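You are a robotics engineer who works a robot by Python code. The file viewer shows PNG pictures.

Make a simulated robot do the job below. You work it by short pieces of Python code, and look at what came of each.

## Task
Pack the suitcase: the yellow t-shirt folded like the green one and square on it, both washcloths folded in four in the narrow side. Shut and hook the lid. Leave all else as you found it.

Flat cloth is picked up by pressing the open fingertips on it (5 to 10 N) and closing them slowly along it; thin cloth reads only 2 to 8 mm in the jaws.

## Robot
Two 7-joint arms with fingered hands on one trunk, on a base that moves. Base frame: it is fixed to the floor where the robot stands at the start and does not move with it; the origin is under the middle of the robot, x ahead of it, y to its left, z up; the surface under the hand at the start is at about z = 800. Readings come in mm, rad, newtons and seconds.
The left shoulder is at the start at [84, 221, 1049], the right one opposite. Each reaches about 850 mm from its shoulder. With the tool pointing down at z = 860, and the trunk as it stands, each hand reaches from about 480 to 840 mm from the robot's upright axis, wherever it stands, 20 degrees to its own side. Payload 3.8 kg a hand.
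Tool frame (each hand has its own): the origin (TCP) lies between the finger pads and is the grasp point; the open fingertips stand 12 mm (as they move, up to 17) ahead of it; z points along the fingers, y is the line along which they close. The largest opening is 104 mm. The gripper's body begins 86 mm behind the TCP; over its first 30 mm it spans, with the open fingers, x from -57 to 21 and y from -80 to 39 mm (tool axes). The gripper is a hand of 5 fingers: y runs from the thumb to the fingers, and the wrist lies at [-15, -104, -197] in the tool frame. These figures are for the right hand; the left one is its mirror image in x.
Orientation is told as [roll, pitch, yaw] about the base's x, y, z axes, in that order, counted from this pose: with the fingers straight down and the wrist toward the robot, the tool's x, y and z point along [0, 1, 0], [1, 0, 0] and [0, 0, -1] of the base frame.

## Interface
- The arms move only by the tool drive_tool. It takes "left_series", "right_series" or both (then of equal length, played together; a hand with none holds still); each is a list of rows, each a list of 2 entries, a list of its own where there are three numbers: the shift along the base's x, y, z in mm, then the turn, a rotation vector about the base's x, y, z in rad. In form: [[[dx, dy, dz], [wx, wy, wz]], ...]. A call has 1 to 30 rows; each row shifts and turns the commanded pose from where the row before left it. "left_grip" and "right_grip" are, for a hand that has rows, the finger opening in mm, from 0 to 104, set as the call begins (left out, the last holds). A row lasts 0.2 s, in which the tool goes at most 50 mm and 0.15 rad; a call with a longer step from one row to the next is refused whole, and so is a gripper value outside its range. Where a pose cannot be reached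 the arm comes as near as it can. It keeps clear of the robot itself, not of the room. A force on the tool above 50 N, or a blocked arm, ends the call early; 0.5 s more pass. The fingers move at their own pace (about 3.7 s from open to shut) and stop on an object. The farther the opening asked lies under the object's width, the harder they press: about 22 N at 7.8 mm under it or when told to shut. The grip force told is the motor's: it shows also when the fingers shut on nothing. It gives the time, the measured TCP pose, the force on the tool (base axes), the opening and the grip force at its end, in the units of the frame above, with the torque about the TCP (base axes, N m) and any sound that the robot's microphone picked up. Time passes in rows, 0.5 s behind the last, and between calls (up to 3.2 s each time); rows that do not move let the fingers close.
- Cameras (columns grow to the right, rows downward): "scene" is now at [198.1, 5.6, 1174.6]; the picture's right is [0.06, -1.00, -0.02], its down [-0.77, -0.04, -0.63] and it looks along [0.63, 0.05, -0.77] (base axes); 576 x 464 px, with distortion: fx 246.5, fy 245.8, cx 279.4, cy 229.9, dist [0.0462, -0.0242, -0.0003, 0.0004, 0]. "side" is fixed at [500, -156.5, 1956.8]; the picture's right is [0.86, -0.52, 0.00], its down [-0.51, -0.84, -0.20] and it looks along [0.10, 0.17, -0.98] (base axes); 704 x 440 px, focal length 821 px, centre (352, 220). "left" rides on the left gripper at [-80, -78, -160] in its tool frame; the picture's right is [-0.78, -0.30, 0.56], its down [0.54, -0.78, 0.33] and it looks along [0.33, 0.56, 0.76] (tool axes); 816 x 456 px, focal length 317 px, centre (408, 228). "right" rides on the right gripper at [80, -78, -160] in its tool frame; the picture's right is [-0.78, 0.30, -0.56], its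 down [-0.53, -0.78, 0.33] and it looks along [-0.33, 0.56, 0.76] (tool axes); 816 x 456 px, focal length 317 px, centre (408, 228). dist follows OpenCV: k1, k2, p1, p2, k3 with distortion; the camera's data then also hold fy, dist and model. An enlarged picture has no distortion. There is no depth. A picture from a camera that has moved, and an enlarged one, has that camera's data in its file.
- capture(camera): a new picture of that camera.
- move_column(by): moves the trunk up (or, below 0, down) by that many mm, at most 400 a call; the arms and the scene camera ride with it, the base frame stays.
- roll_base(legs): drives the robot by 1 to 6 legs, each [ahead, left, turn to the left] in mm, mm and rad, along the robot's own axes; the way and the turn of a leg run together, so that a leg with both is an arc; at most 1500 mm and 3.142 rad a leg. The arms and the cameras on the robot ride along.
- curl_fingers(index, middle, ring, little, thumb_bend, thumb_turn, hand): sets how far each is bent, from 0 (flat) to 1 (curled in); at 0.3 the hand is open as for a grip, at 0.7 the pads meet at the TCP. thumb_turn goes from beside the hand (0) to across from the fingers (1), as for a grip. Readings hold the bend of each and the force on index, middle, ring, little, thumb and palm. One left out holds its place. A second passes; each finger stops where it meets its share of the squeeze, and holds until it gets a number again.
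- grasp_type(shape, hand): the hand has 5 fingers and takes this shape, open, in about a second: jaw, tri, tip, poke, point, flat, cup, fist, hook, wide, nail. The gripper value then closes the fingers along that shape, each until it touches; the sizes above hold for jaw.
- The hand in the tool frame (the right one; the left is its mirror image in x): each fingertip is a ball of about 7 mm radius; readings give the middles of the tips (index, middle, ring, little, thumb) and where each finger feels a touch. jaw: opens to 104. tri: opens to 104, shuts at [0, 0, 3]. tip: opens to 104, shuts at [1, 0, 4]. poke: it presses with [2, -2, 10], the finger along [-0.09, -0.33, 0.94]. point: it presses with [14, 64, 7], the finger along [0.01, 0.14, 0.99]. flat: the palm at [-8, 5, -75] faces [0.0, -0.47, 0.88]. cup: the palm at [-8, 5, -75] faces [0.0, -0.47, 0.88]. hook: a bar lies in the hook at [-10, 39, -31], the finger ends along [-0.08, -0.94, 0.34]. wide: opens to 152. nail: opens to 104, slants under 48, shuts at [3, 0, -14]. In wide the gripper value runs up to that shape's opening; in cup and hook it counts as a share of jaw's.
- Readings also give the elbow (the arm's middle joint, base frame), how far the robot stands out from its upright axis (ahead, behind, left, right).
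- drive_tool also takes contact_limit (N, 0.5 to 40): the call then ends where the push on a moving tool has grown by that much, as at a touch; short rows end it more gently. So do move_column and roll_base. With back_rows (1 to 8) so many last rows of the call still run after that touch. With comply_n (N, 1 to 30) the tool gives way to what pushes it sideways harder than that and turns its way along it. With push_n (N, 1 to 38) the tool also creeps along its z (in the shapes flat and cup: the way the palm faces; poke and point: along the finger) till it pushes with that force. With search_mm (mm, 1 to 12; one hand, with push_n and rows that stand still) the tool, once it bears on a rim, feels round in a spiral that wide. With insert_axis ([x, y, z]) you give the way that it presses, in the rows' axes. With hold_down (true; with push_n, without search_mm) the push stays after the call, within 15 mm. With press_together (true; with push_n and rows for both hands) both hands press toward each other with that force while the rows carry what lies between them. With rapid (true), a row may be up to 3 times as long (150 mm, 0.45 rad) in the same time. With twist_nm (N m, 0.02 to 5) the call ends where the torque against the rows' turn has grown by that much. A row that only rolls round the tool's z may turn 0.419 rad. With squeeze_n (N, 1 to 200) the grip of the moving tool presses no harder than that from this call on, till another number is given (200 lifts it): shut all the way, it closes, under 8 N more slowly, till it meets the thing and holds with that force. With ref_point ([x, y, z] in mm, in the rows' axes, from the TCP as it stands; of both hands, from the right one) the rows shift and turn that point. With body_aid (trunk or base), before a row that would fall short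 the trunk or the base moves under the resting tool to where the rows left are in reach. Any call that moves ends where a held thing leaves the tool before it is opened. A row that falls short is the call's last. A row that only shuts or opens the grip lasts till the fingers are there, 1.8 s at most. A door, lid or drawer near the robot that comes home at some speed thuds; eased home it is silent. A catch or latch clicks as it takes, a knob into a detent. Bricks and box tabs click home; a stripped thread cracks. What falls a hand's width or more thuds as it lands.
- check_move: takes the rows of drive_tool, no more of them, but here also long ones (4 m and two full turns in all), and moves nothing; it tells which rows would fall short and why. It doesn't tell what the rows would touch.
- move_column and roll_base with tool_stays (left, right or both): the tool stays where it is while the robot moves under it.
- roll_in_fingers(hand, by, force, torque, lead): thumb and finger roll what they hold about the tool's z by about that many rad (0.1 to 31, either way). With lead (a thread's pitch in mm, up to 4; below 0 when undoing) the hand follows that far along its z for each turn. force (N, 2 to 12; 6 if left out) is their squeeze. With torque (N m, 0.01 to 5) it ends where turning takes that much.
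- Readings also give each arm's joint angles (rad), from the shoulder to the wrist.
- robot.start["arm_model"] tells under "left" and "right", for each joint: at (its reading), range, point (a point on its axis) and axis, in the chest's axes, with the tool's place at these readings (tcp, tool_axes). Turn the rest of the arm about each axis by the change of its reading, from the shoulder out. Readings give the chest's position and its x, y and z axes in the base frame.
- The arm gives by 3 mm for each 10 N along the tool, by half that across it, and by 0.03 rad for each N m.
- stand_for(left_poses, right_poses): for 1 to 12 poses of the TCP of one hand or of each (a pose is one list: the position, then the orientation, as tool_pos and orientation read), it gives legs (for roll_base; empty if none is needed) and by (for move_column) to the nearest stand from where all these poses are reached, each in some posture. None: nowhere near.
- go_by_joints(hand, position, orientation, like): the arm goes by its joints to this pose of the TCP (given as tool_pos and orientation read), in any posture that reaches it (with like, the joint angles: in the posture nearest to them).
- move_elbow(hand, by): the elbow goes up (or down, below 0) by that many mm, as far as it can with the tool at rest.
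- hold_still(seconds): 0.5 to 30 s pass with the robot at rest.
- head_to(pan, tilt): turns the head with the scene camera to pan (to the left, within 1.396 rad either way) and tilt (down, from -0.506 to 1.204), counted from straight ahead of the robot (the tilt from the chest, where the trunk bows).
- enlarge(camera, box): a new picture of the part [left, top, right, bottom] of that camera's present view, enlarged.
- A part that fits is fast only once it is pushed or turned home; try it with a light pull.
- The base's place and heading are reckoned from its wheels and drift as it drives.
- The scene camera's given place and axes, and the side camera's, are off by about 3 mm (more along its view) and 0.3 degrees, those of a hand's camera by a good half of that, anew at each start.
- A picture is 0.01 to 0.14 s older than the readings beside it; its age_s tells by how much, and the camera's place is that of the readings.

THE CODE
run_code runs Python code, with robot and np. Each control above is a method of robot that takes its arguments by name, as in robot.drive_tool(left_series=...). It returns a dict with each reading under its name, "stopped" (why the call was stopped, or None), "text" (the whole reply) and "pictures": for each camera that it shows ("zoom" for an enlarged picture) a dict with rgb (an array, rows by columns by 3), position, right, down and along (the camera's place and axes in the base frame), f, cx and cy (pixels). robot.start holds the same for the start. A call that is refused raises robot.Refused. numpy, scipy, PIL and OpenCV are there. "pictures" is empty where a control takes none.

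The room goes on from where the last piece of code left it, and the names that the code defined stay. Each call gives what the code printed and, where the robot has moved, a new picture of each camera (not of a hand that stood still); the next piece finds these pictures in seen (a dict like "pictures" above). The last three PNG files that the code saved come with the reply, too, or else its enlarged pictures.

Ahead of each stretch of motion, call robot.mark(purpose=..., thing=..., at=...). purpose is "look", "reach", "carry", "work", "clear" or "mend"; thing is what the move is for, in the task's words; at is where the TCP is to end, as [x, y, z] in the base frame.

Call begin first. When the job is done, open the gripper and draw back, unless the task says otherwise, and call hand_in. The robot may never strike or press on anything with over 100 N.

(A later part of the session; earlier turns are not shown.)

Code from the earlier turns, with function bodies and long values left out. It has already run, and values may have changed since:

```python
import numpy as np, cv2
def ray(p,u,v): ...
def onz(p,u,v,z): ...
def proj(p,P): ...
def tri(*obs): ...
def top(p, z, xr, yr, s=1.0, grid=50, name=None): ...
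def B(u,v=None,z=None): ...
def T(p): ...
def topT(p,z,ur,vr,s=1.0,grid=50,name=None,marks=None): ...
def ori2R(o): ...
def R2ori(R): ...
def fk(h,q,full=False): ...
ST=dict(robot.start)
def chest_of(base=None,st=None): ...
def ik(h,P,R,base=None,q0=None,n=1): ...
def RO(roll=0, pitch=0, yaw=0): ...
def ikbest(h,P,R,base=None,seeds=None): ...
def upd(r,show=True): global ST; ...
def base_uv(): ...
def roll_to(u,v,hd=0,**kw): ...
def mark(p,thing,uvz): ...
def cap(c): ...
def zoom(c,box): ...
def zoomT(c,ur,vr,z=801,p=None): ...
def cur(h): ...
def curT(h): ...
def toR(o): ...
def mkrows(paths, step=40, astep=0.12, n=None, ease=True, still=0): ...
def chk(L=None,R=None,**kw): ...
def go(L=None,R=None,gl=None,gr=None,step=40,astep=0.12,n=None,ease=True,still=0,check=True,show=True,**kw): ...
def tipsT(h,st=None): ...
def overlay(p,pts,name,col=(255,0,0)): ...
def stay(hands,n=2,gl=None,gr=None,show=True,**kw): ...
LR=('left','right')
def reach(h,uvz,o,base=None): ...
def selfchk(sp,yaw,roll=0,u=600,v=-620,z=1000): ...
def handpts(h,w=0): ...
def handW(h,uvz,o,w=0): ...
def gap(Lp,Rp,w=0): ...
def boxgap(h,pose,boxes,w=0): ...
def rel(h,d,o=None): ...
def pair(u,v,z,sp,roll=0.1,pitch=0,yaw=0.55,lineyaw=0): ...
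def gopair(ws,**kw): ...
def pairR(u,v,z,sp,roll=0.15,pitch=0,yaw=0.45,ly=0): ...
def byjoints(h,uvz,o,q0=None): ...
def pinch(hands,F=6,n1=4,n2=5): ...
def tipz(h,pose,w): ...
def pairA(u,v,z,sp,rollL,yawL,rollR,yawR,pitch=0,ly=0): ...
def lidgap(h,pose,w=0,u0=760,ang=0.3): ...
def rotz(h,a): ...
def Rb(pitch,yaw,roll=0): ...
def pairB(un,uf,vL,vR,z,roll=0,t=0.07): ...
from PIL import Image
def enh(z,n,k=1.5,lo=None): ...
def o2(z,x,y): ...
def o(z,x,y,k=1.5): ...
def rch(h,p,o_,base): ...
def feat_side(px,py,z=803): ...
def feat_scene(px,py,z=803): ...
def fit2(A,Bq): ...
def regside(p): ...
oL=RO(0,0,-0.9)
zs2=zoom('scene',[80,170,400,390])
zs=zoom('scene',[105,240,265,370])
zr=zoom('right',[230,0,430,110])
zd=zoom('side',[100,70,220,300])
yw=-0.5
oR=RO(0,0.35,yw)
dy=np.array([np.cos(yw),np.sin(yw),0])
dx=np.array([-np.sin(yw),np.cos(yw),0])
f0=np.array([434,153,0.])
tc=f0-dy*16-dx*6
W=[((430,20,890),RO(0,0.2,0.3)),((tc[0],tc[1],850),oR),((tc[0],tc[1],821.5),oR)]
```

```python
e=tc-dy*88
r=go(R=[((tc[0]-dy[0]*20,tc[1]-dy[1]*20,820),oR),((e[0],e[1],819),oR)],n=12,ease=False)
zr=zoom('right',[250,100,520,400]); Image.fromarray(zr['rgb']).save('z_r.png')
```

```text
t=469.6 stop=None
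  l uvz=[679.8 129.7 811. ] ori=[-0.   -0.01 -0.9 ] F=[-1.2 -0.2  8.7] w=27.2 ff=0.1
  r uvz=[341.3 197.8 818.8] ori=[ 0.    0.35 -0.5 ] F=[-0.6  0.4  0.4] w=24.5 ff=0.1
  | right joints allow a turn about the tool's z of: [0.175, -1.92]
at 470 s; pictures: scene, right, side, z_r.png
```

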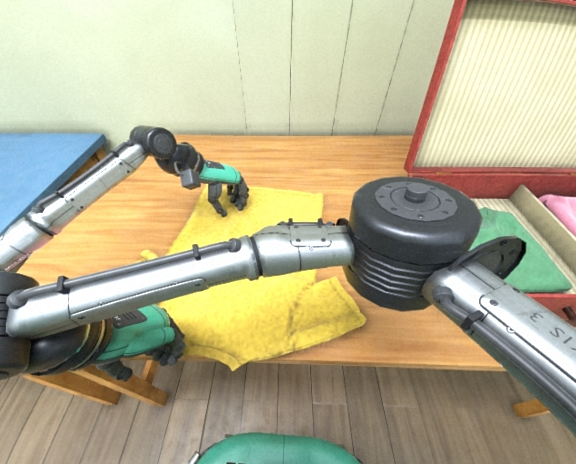

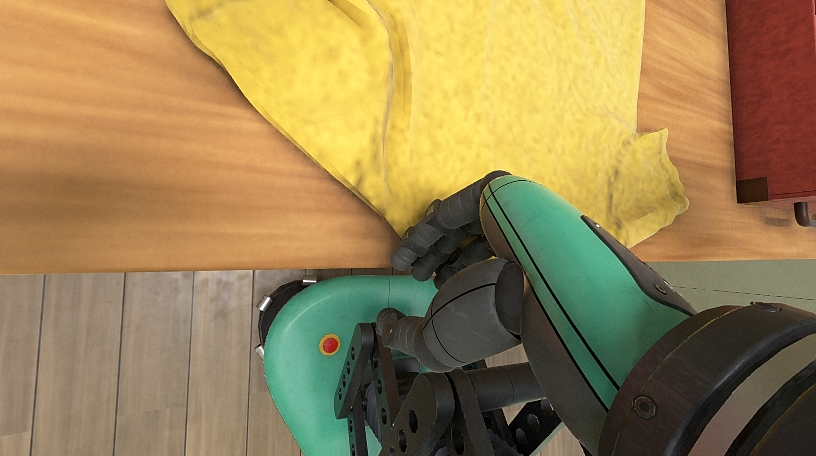

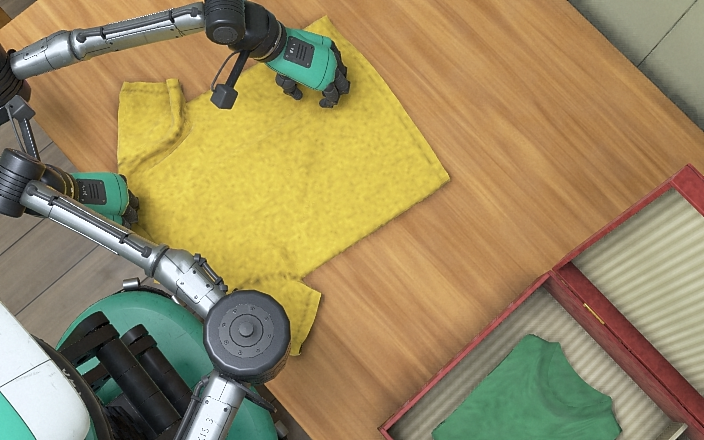

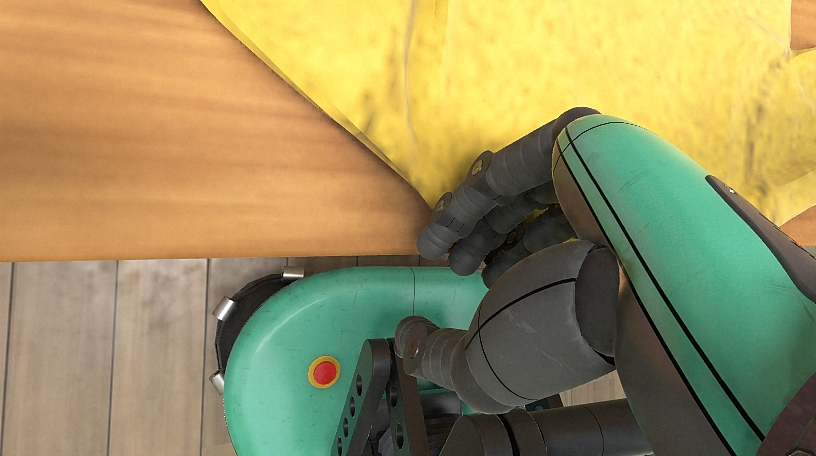

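```python
mark('reach','yellow t-shirt',(450,-110,816))
R=[((335,198,855),RO(0,0.35,-0.45)),((395,40,900),RO(0,0.15,0.4)),((450,-140,890),RO(0,0,1.2))]
L=[((681,130,845),oL),((710,70,880),RO(0,0,-0.85)),((735,-10,880),RO(0,0,-0.8))]
r=go(L=L,R=R,gr=32,step=40)
print(ST['right_joint angles'],T(ST['right_elbow']),ST['left_joint angles'],T(ST['left_elbow']))
zd=zoom('side',[90,0,480,390])
a=topT(regside(zd),804,(310,830),(-220,380),1.8,grid=20,name='t_d.png')
zs2=zoom('scene',[80,170,400,390])
a=topT(zs2,804,(310,830),(-220,380),1.8,grid=20,name='t_s.png')
```

```text
t=474.0 stop=None
  l uvz=[735.4 -10.7 875. ] ori=[ 0.    0.01 -0.8 ] F=[ 0.3 -0.3 -0.2] w=32.8 ff=0.2
  r uvz=[ 448.6 -140.5  889.4] ori=[-0.  -0.   1.2] F=[-0.3  0.3  0.2] w=30.9 ff=0.0
  | left joints allow a turn about the tool's z of: [0.698, -1.92]
  | right joints allow a turn about the tool's z of: [0.349, -3.316]
[1.749, 1.326, -1.546, 2.395, 1.653, -0.93, -0.159] [ 240.15336028 -516.55277905 1086.9       ] [1.4, 0.271, -0.951, 1.162, 1.082, -1.218, -0.117] [412.03951868 256.8751546  998.        ]
at 474 s; pictures: scene, right, left, side, t_d.png, t_s.png
```

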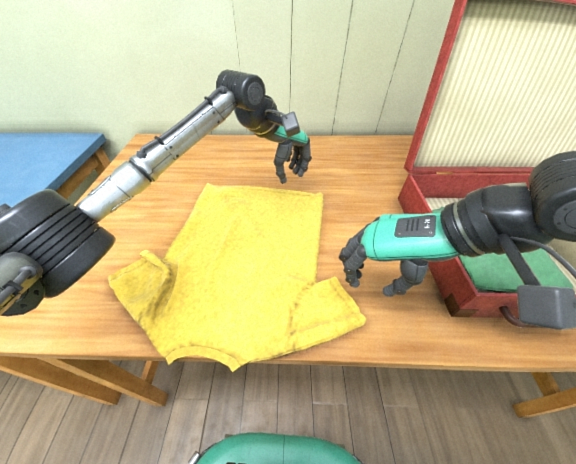

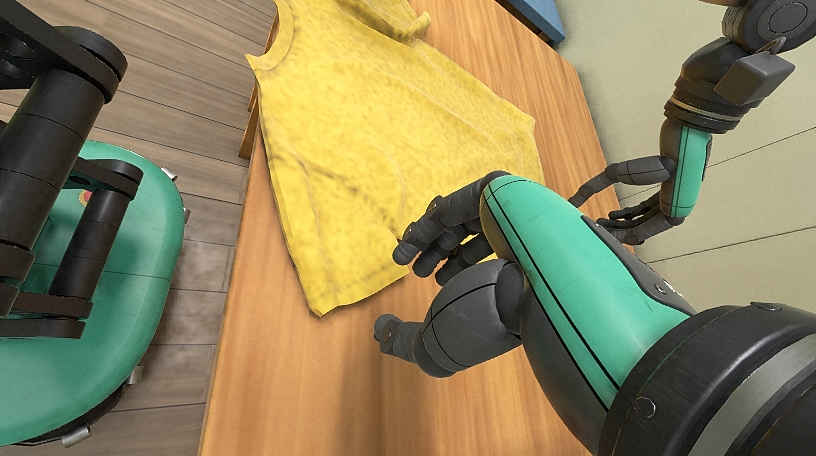

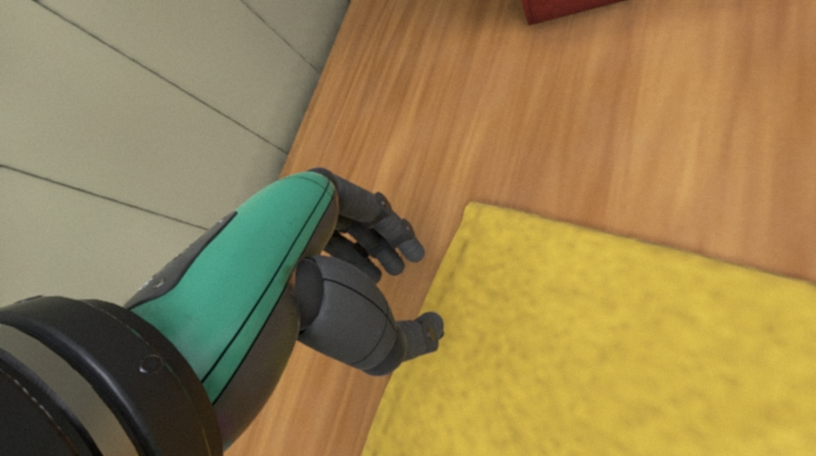

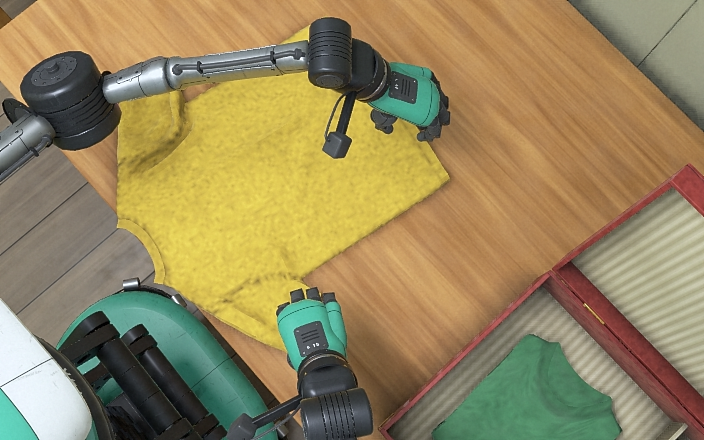

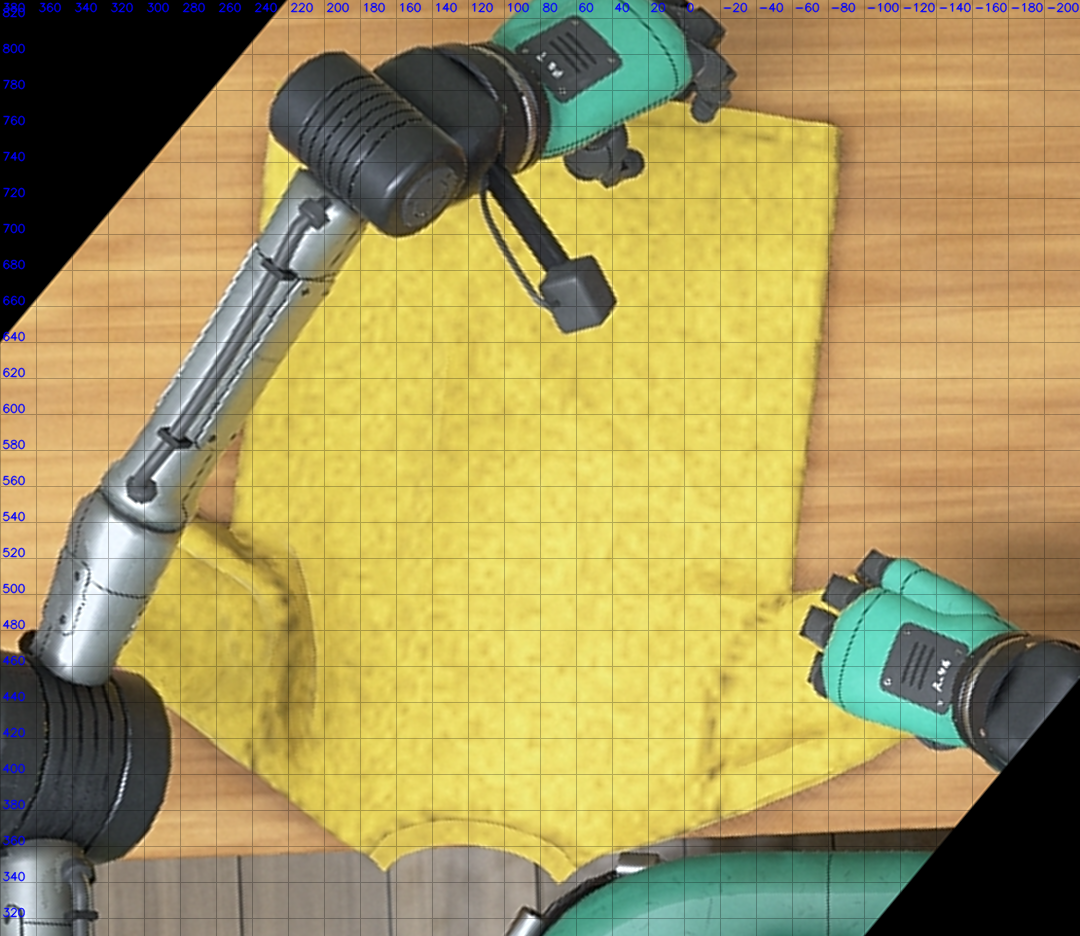

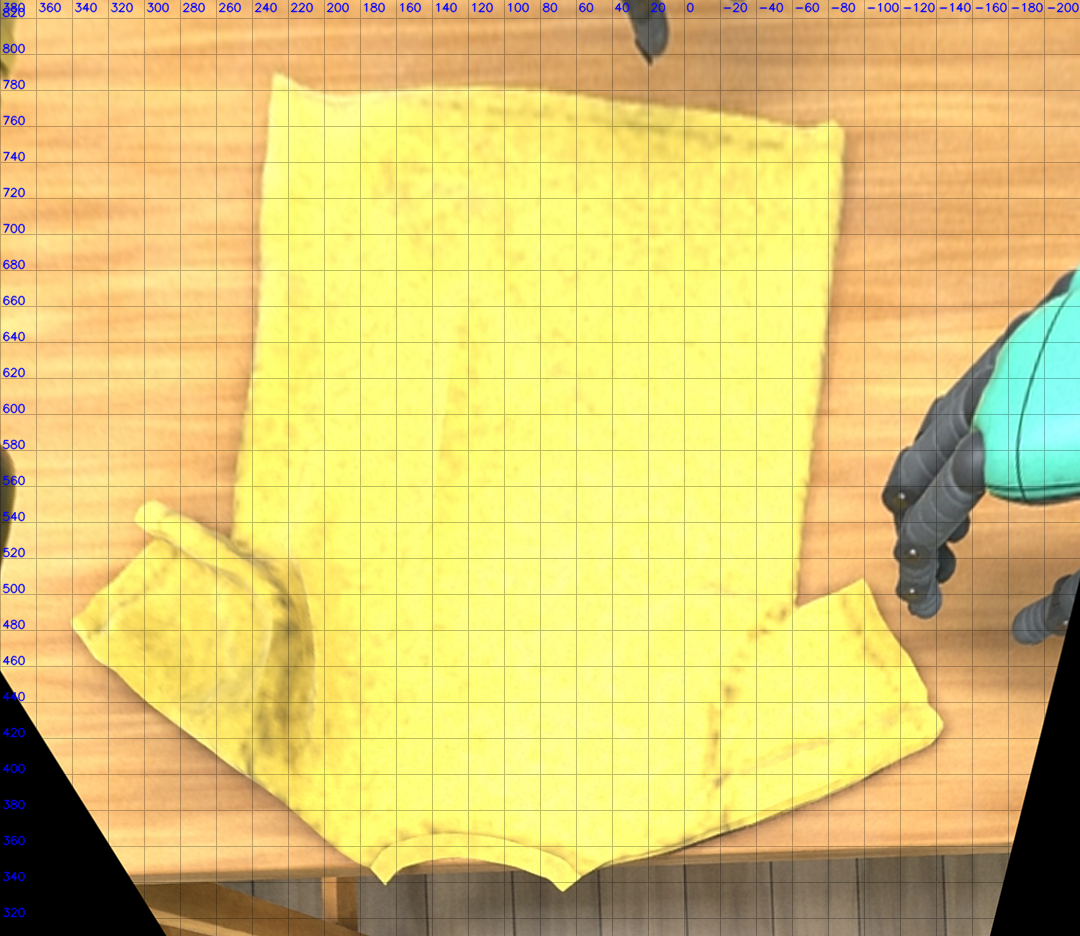

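```python
zl=zoom('left',[400,150,600,330]); zr=zoom('right',[260,200,430,340])
a=topT(zl,804,(680,790),(-120,-10),6,grid=10,name='t_l.png')
a=topT(zr,804,(380,520),(-170,-30),5,grid=10,name='t_r.png')
N0=np.array([346.,113.]); AX=-0.097
def SH(s,lat,z): 
    a=np.array([np.cos(AX),np.sin(AX)]); l=np.array([-np.sin(AX),np.cos(AX)]); p=N0+s*a+lat*l; return (round(p[0],1),round(p[1],1),z)
def toSH(u,v):
    d=np.array([u,v])-N0; return np.round([d@[np.cos(AX),np.sin(AX)],d@[-np.sin(AX),np.cos(AX)]],1)
L0=(SH(408,-135,820),RO(0.1,0,-1.1)); R0_=(SH(108,-215,820),RO(0.05,0,1.45))
print(L0[0],R0_[0])
Lw=[(SH(408,-135,845),L0[1]),L0,(SH(407,-122,842),RO(0.1,-0.1,-1.15)),(SH(405,-98,853),RO(0.12,-0.25,-1.28)),(SH(404,-76,845),RO(0.15,-0.4,-1.4)),(SH(403,-60,826),RO(0.15,-0.5,-1.5))]
Rw=[(SH(108,-215,850),R0_[1]),R0_,(SH(108,-178,875),RO(0.05,0.05,1.45)),(SH(108,-105,905),RO(0.05,0.1,1.45)),(SH(108,-35,875),RO(0.05,0.2,1.45)),(SH(108,5,828),RO(0.05,0.3,1.45))]
chk(L=Lw,R=Rw)
print([gap(a_,b_,0) for a_,b_ in zip(Lw,Rw)])
```

```text
(np.float64(739.0), np.float64(-60.9), 820) (np.float64(432.7), np.float64(-111.4), 820)
rows 12 every row is in reach
[119.5, 121.8, 95.7, 74.7, 66.7, 75.4]
at 474 s; pictures: scene, side, t_l.png, t_r.png
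```

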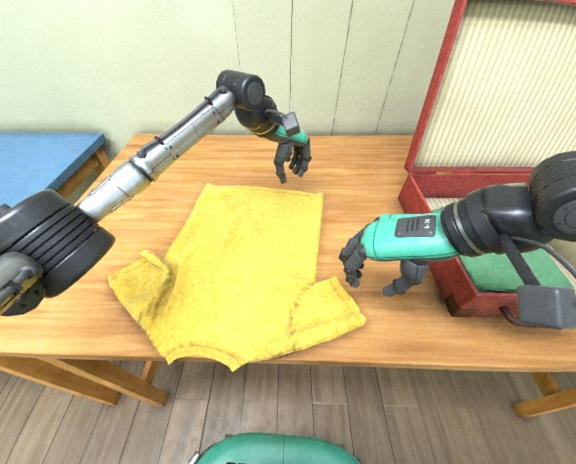

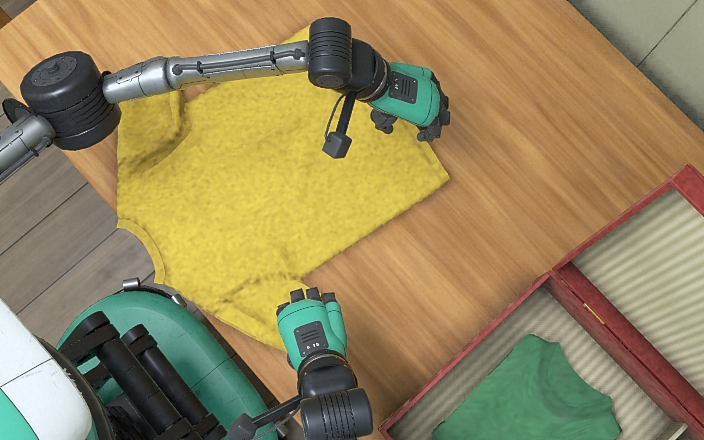

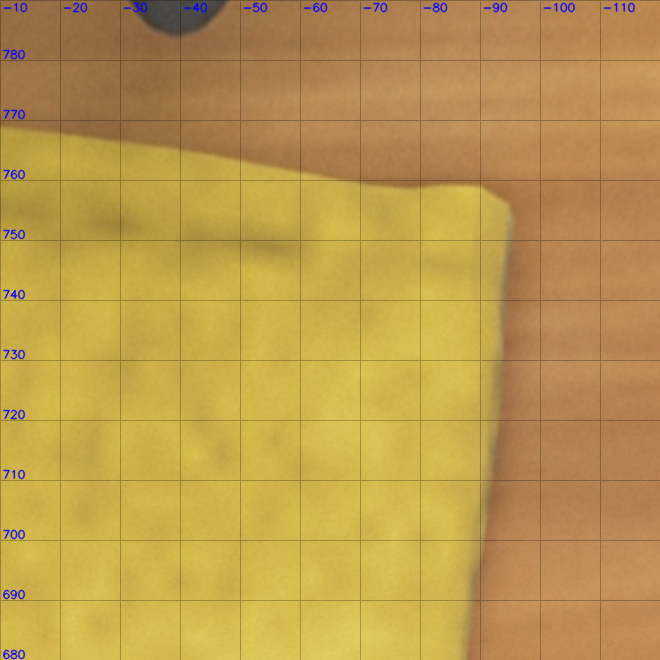

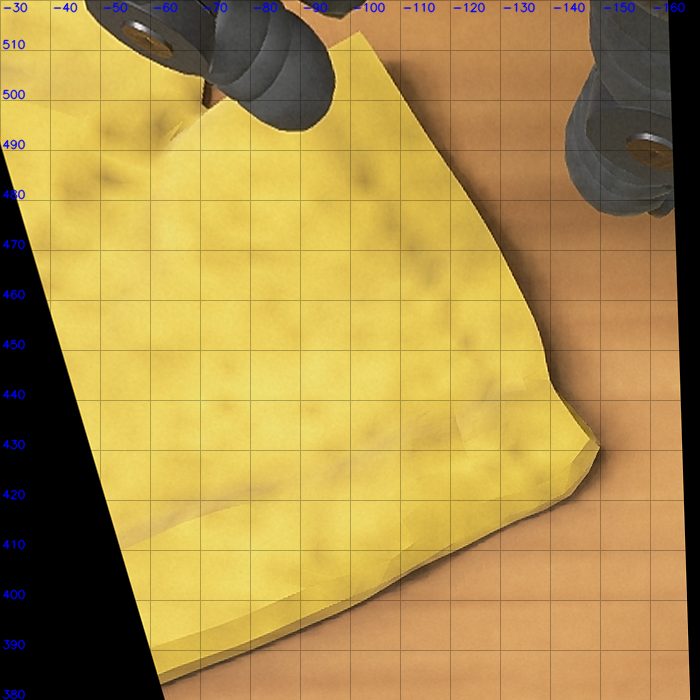

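```python
OFF={'left':np.array([-2,-7,0.]),'right':np.array([4,-5,0.])}
def off(h,w): return [(tuple(np.array(p)+OFF[h]),o_) for p,o_ in w]
r=go(L=off('left',Lw[:2]),R=off('right',Rw[:2]),gl=27,gr=30,step=25)
print(tipsT('left'),tipsT('right'))
zl=zoom('left',[340,200,520,380]); zr=zoom('right',[290,200,470,380])
Image.fromarray(np.hstack([zl['rgb'][:,150:666],zr['rgb'][:,150:666]])).save('z_lr.png')
```

```text
t=475.5 stop=None
  l uvz=[736.6 -67.  819.7] ori=[ 0.1 -0.  -1.1] F=[-0.1 -0.3 -0.1] w=26.2 ff=0.0
  r uvz=[ 436.7 -115.6  820.3] ori=[0.06 0.   1.45] F=[-0.4  0.3  0.3] w=30.2 ff=0.1
  | left joints allow a turn about the tool's z of: [0.349, -1.92]
  | right joints allow a turn about the tool's z of: [0.698, -3.142]
[[740.6 -88.  815.3]
 [756.7 -80.4 816.2]
 [771.6 -72.5 822.6]
 [782.9 -68.9 835.6]
 [727.2 -48.4 817. ]] [[ 433.4  -92.2  816.6]
 [ 450.4  -95.6  816. ]
 [ 466.5  -95.6  819.1]
 [ 483.   -96.5  829.6]
 [ 433.7 -138.6  817.4]]
at 476 s; pictures: scene, right, left, side, z_lr.png
```

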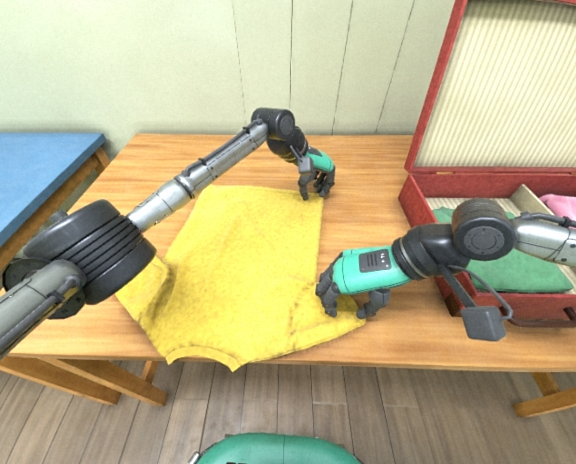

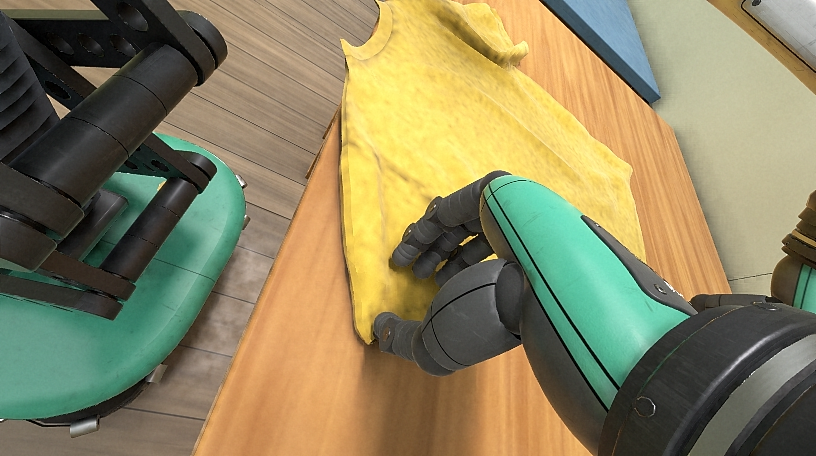

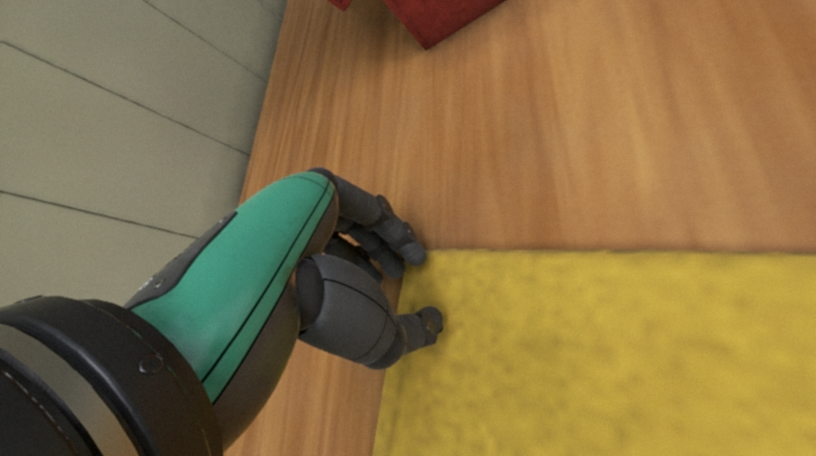

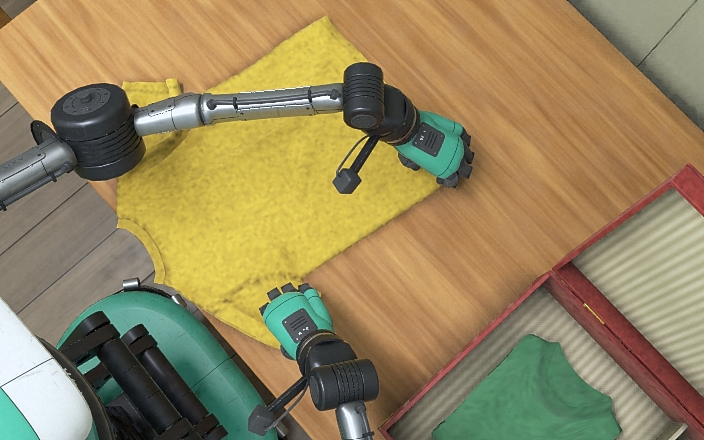

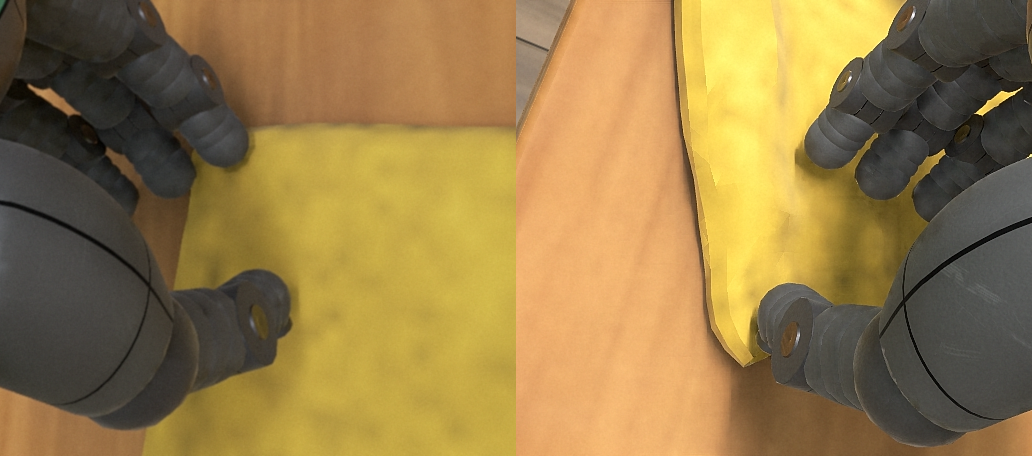

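```python
go(L=[rel('left',(-3,0,-3))],R=[rel('right',(0,1,-2))],n=1,show=False)
r=pinch(LR,F=6)
mark('work','yellow t-shirt',Rw[-1][0])
dL=np.array([-3,0,0.])
Lq=[(tuple(np.array(p)+dL),o_) for p,o_ in off('left',Lw[2:])]; Rq=off('right',Rw[2:])
r=go(L=Lq[:2],R=Rq[:2],step=18)
```

```text
t=480.4 stop=None
  l uvz=[734.8 -67.9 812.8] ori=[ 0.1  -0.01 -1.1 ] F=[ 1.6 -0.5  6.3] w=0.0 ff=22.4
  r uvz=[ 436.8 -114.5  814.3] ori=[0.05 0.   1.45] F=[ 0.3 -0.3  6.1] w=0.0 ff=21.9
  | left joints allow a turn about the tool's z of: [0.349, -1.92]
  | right joints allow a turn about the tool's z of: [0.698, -3.142]
t=482.8 stop=None
  l uvz=[734.6 -30.  849.2] ori=[ 0.12 -0.24 -1.28] F=[-0.4 -0.4 -0.3] w=0.0 ff=22.1
  r uvz=[447.7  -7.6 902.7] ori=[0.05 0.1  1.45] F=[-0.4  0.3  0.5] w=0.0 ff=22.3
  | left joints allow a turn about the tool's z of: [0.524, -2.269]
  | right joints allow a turn about the tool's z of: [3.316, -2.967]
at 483 s; pictures: scene, right, left, side
```

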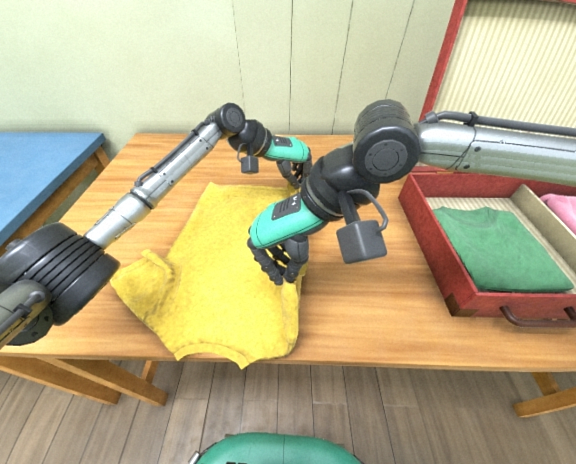

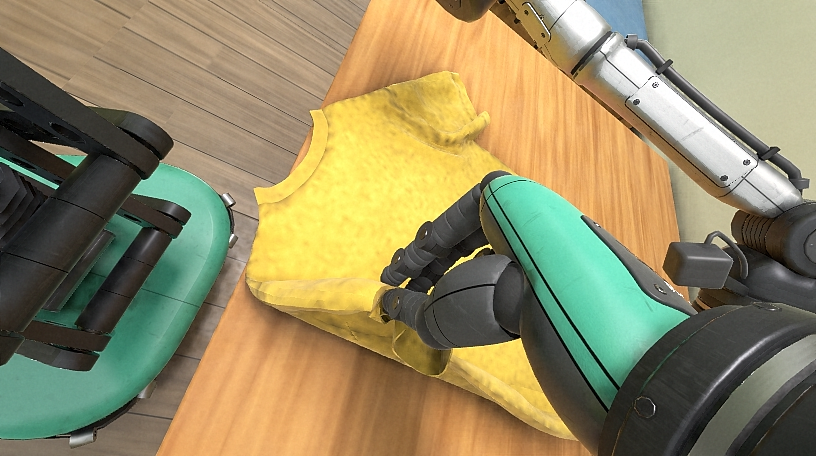

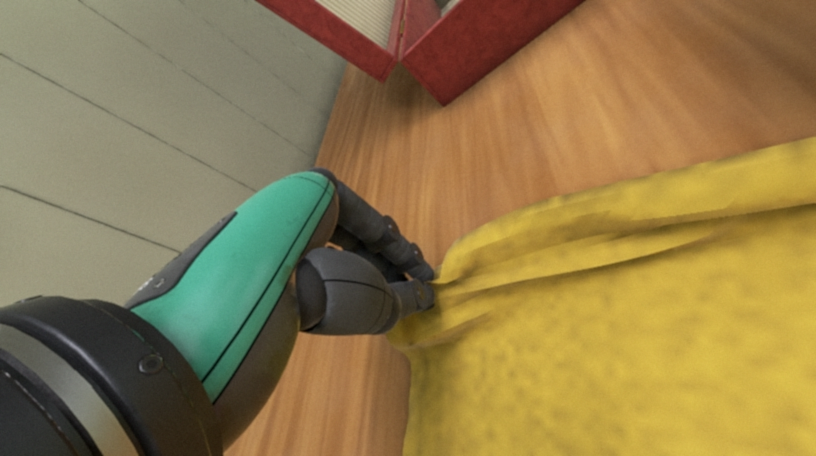

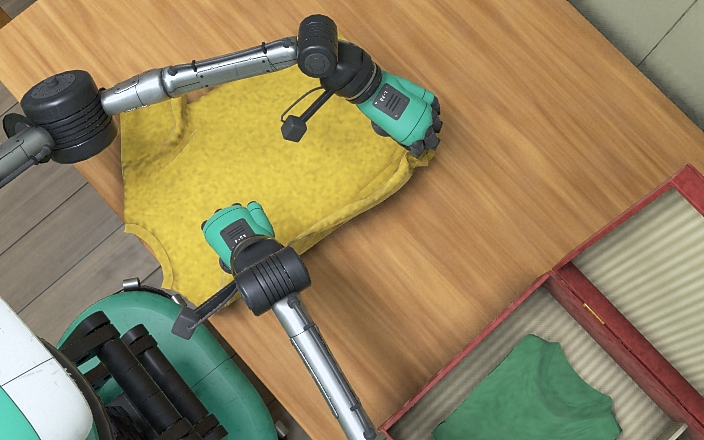

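```python
zd=zoom('side',[90,0,480,390])
a=topT(regside(zd),804,(310,830),(-140,380),1.8,grid=20,name='t_d.png')
zl=zoom('left',[360,110,816,400]); zr=zoom('right',[230,230,600,456])
Image.fromarray(zl['rgb']).resize((1224,684),Image.LANCZOS).save('z_l.png'); Image.fromarray(zr['rgb']).resize((1224,684),Image.LANCZOS).save('z_r.png')
```

```text
at 483 s; pictures: t_d.png, z_l.png, z_r.png
```

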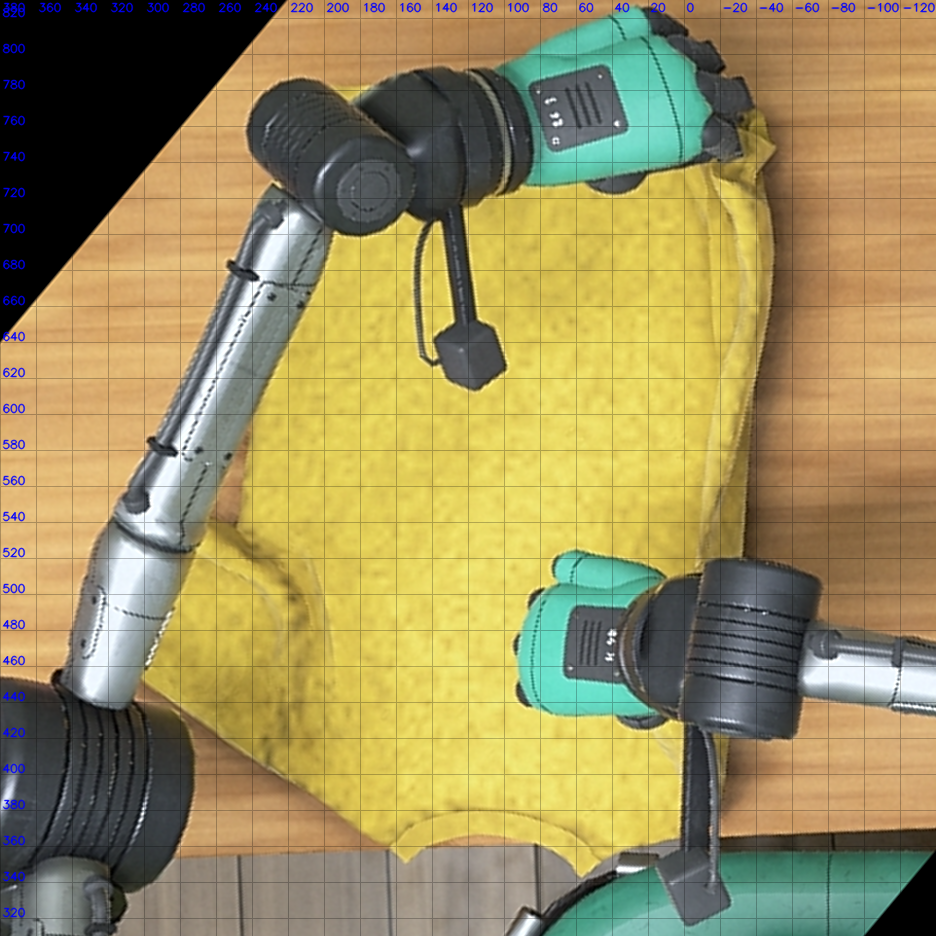

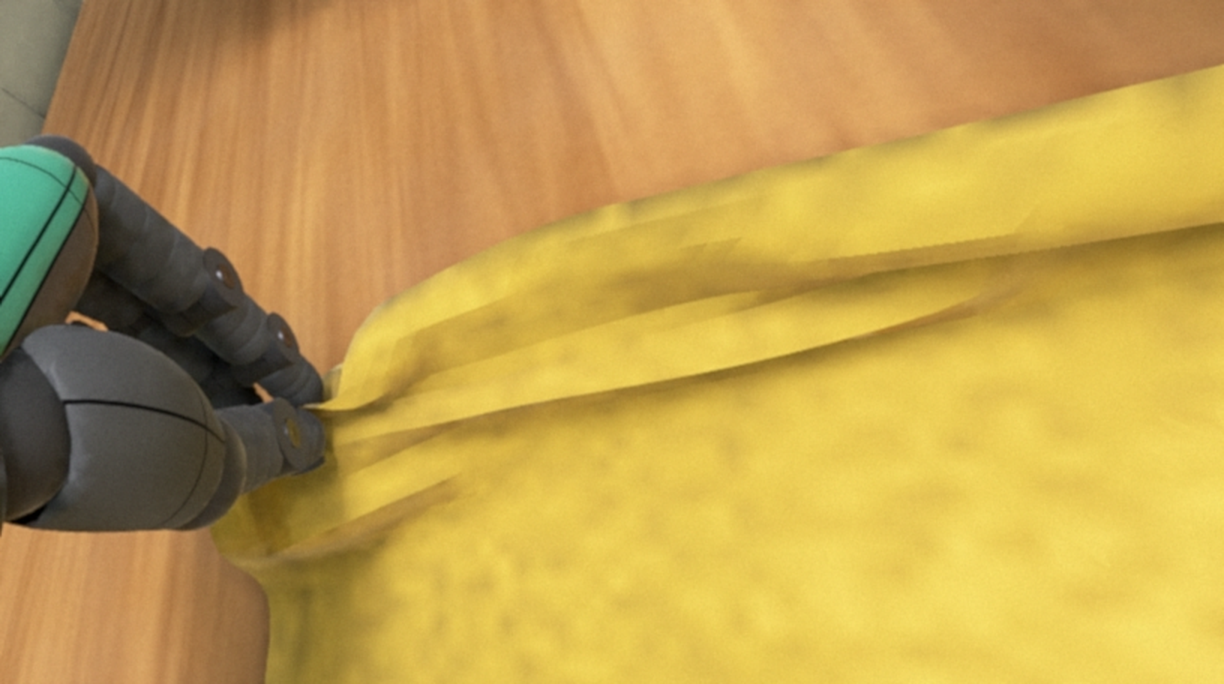

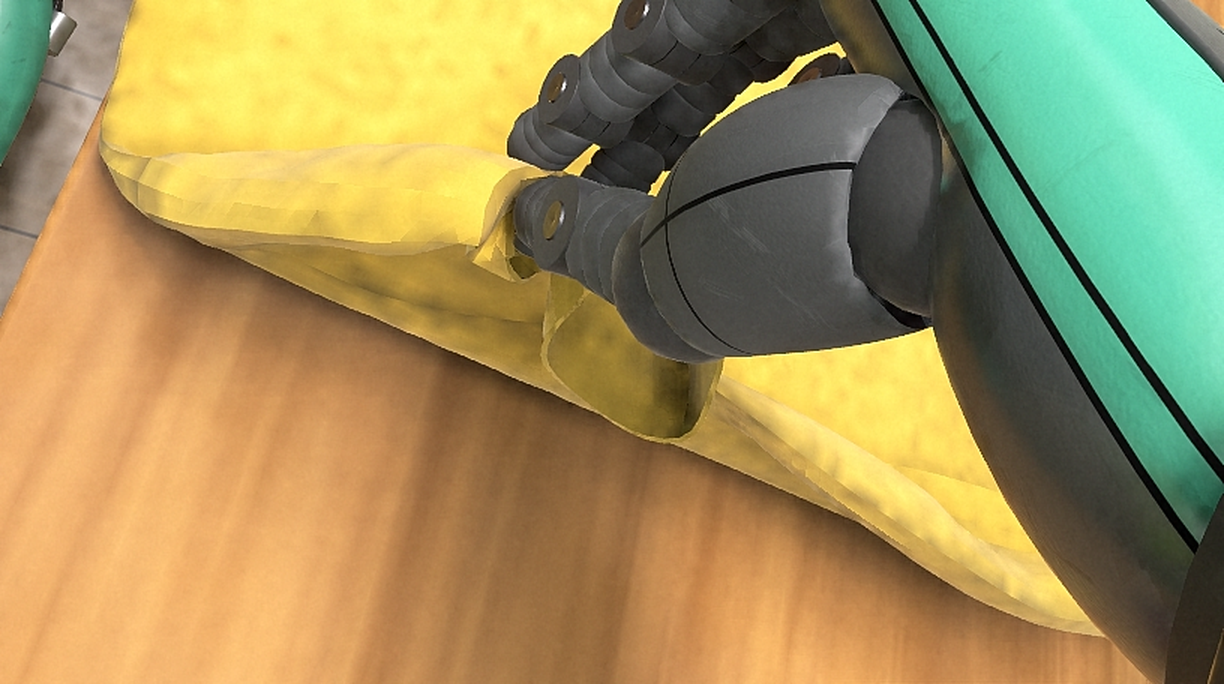

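```python
Lq2=Lq[2:]; Rq2=off('right',[(SH(108,-42,872),RO(0.05,0.2,1.45)),(SH(108,-5,829),RO(0.05,0.3,1.45))])
r=go(L=Lq2,R=Rq2,step=16,still=1)
zd=zoom('side',[90,0,480,390])
a=topT(regside(zd),806,(310,830),(-140,380),1.8,grid=20,name='t_d.png')
zs2=zoom('scene',[80,150,400,390])
a=topT(zs2,806,(310,830),(-140,380),1.8,grid=20,name='t_s.png')
```

```text
t=485.2 stop=None
  l uvz=[736.    7.4 826.2] ori=[ 0.15 -0.5  -1.5 ] F=[-0.2 -0.2 -0.2] w=0.0 ff=21.6
  r uvz=[456.8  92.3 828.9] ori=[0.05 0.3  1.45] F=[-0.2 -0.1  0. ] w=0.0 ff=21.9
  | left joints allow a turn about the tool's z of: [0.349, -1.745]
  | right joints allow a turn about the tool's z of: [1.92, -1.745]
at 485 s; pictures: scene, right, left, side, t_d.png, t_s.png
```

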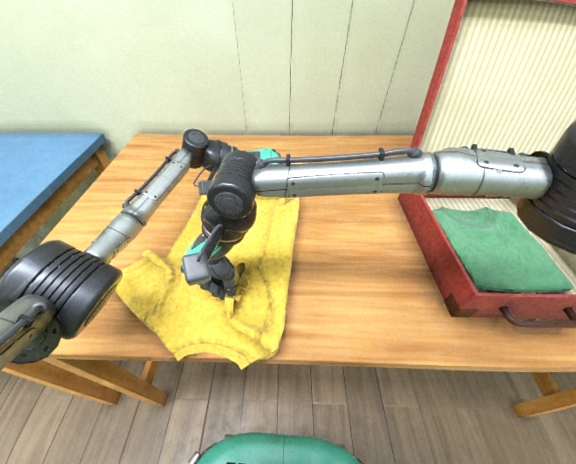

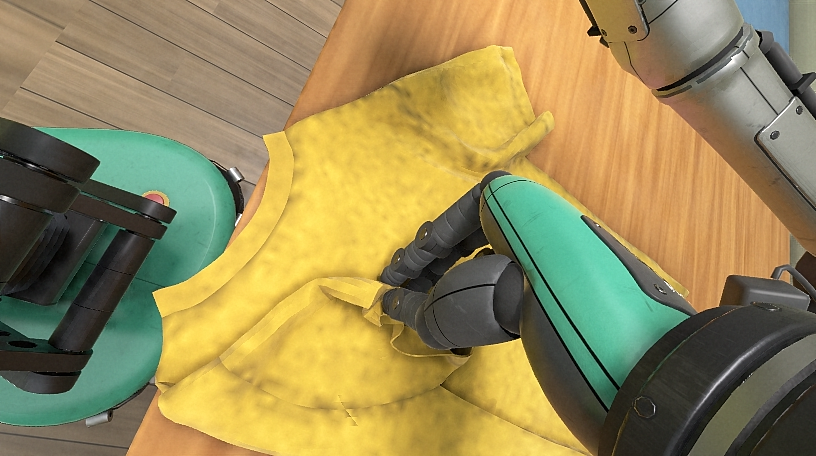

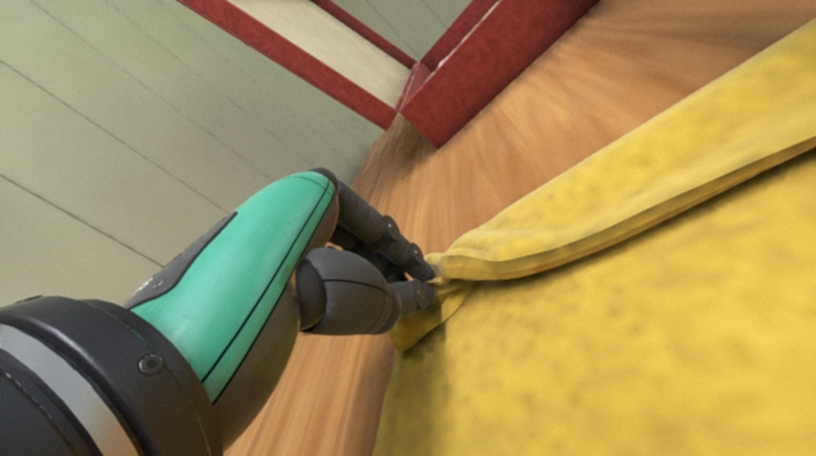

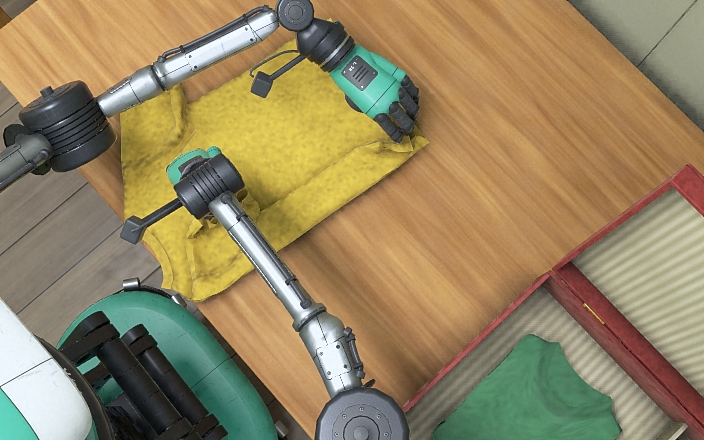

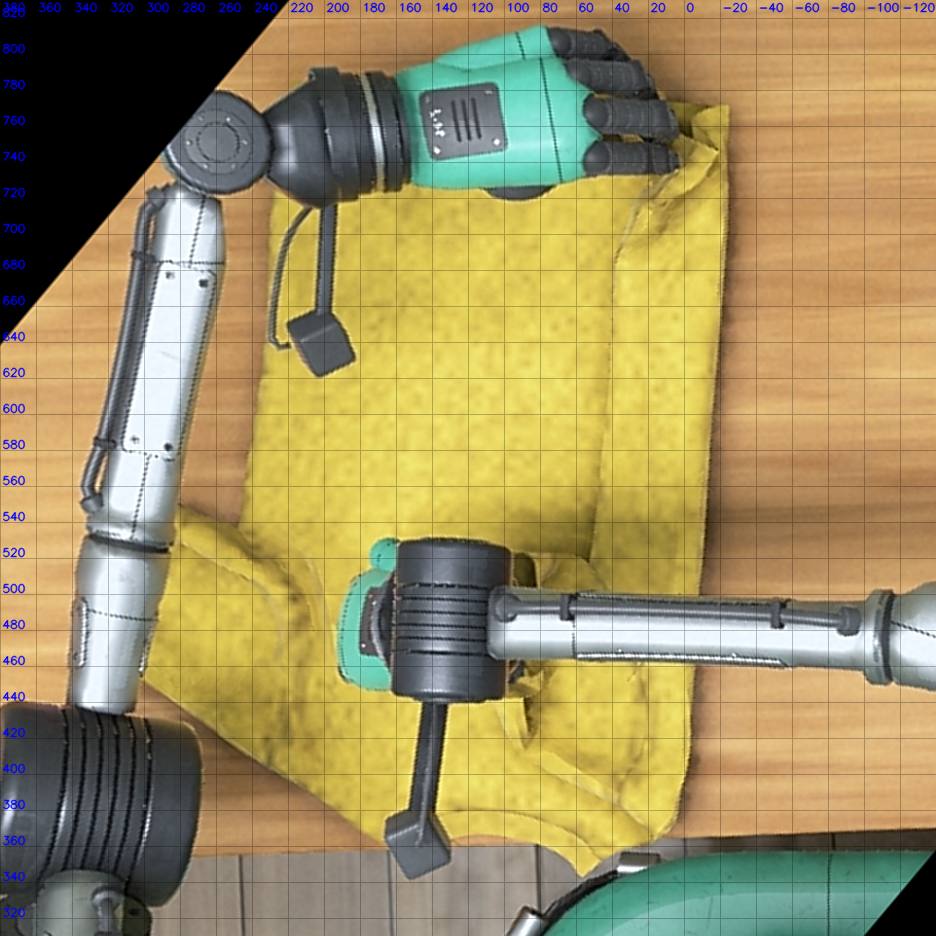

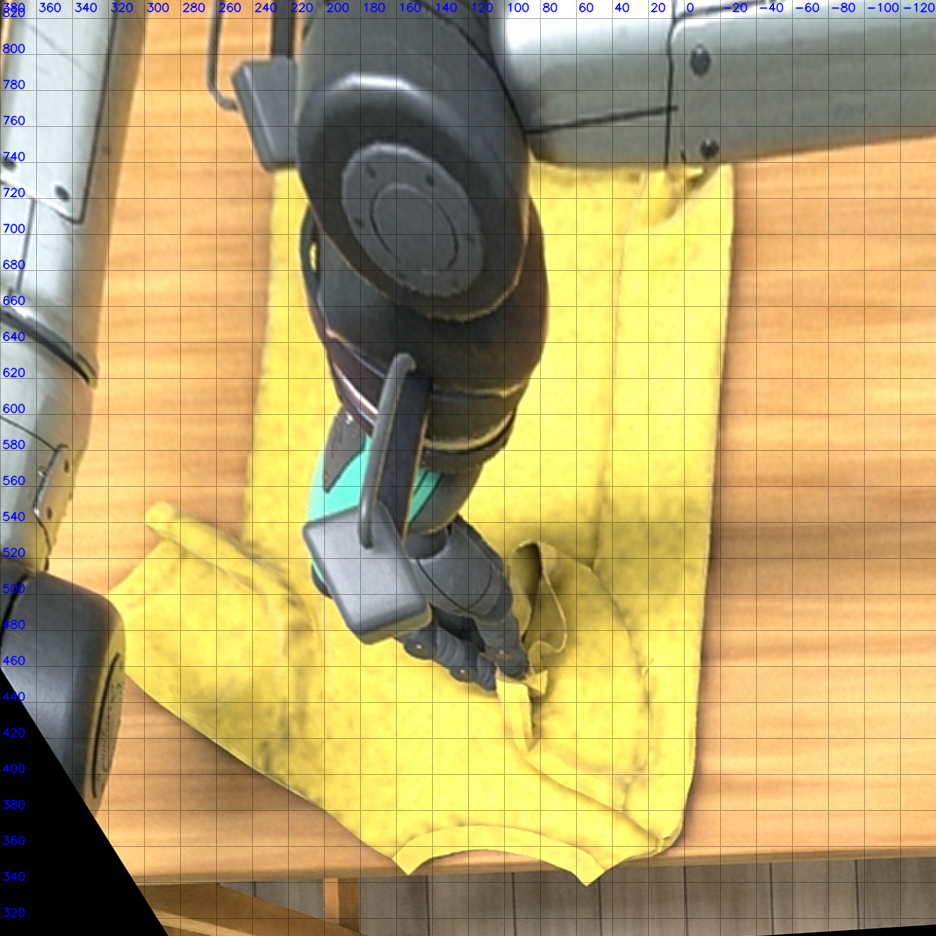

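```python
r=go(L=[rel('left',(1,12,0))],R=[rel('right',(1,25,0))],n=4,still=1)
zd=zoom('side',[90,0,480,390])
a=topT(regside(zd),806,(310,830),(-140,380),1.8,grid=20,name='t_d.png')
zs2=zoom('scene',[80,150,400,390])
a=topT(zs2,806,(310,830),(-140,380),1.8,grid=20,name='t_s.png')
```

```text
t=486.6 stop=None
  l uvz=[737.4  19.6 825.9] ori=[ 0.15 -0.5  -1.5 ] F=[-0.4 -0.3 -0.2] w=0.0 ff=21.9
  r uvz=[457.5 117.6 829.1] ori=[0.05 0.3  1.45] F=[-0.3  0.3  0.1] w=0.0 ff=22.2
  | left joints allow a turn about the tool's z of: [0.349, -1.571]
  | right joints allow a turn about the tool's z of: [1.745, -1.396]
at 487 s; pictures: scene, right, left, side, t_d.png, t_s.png
```

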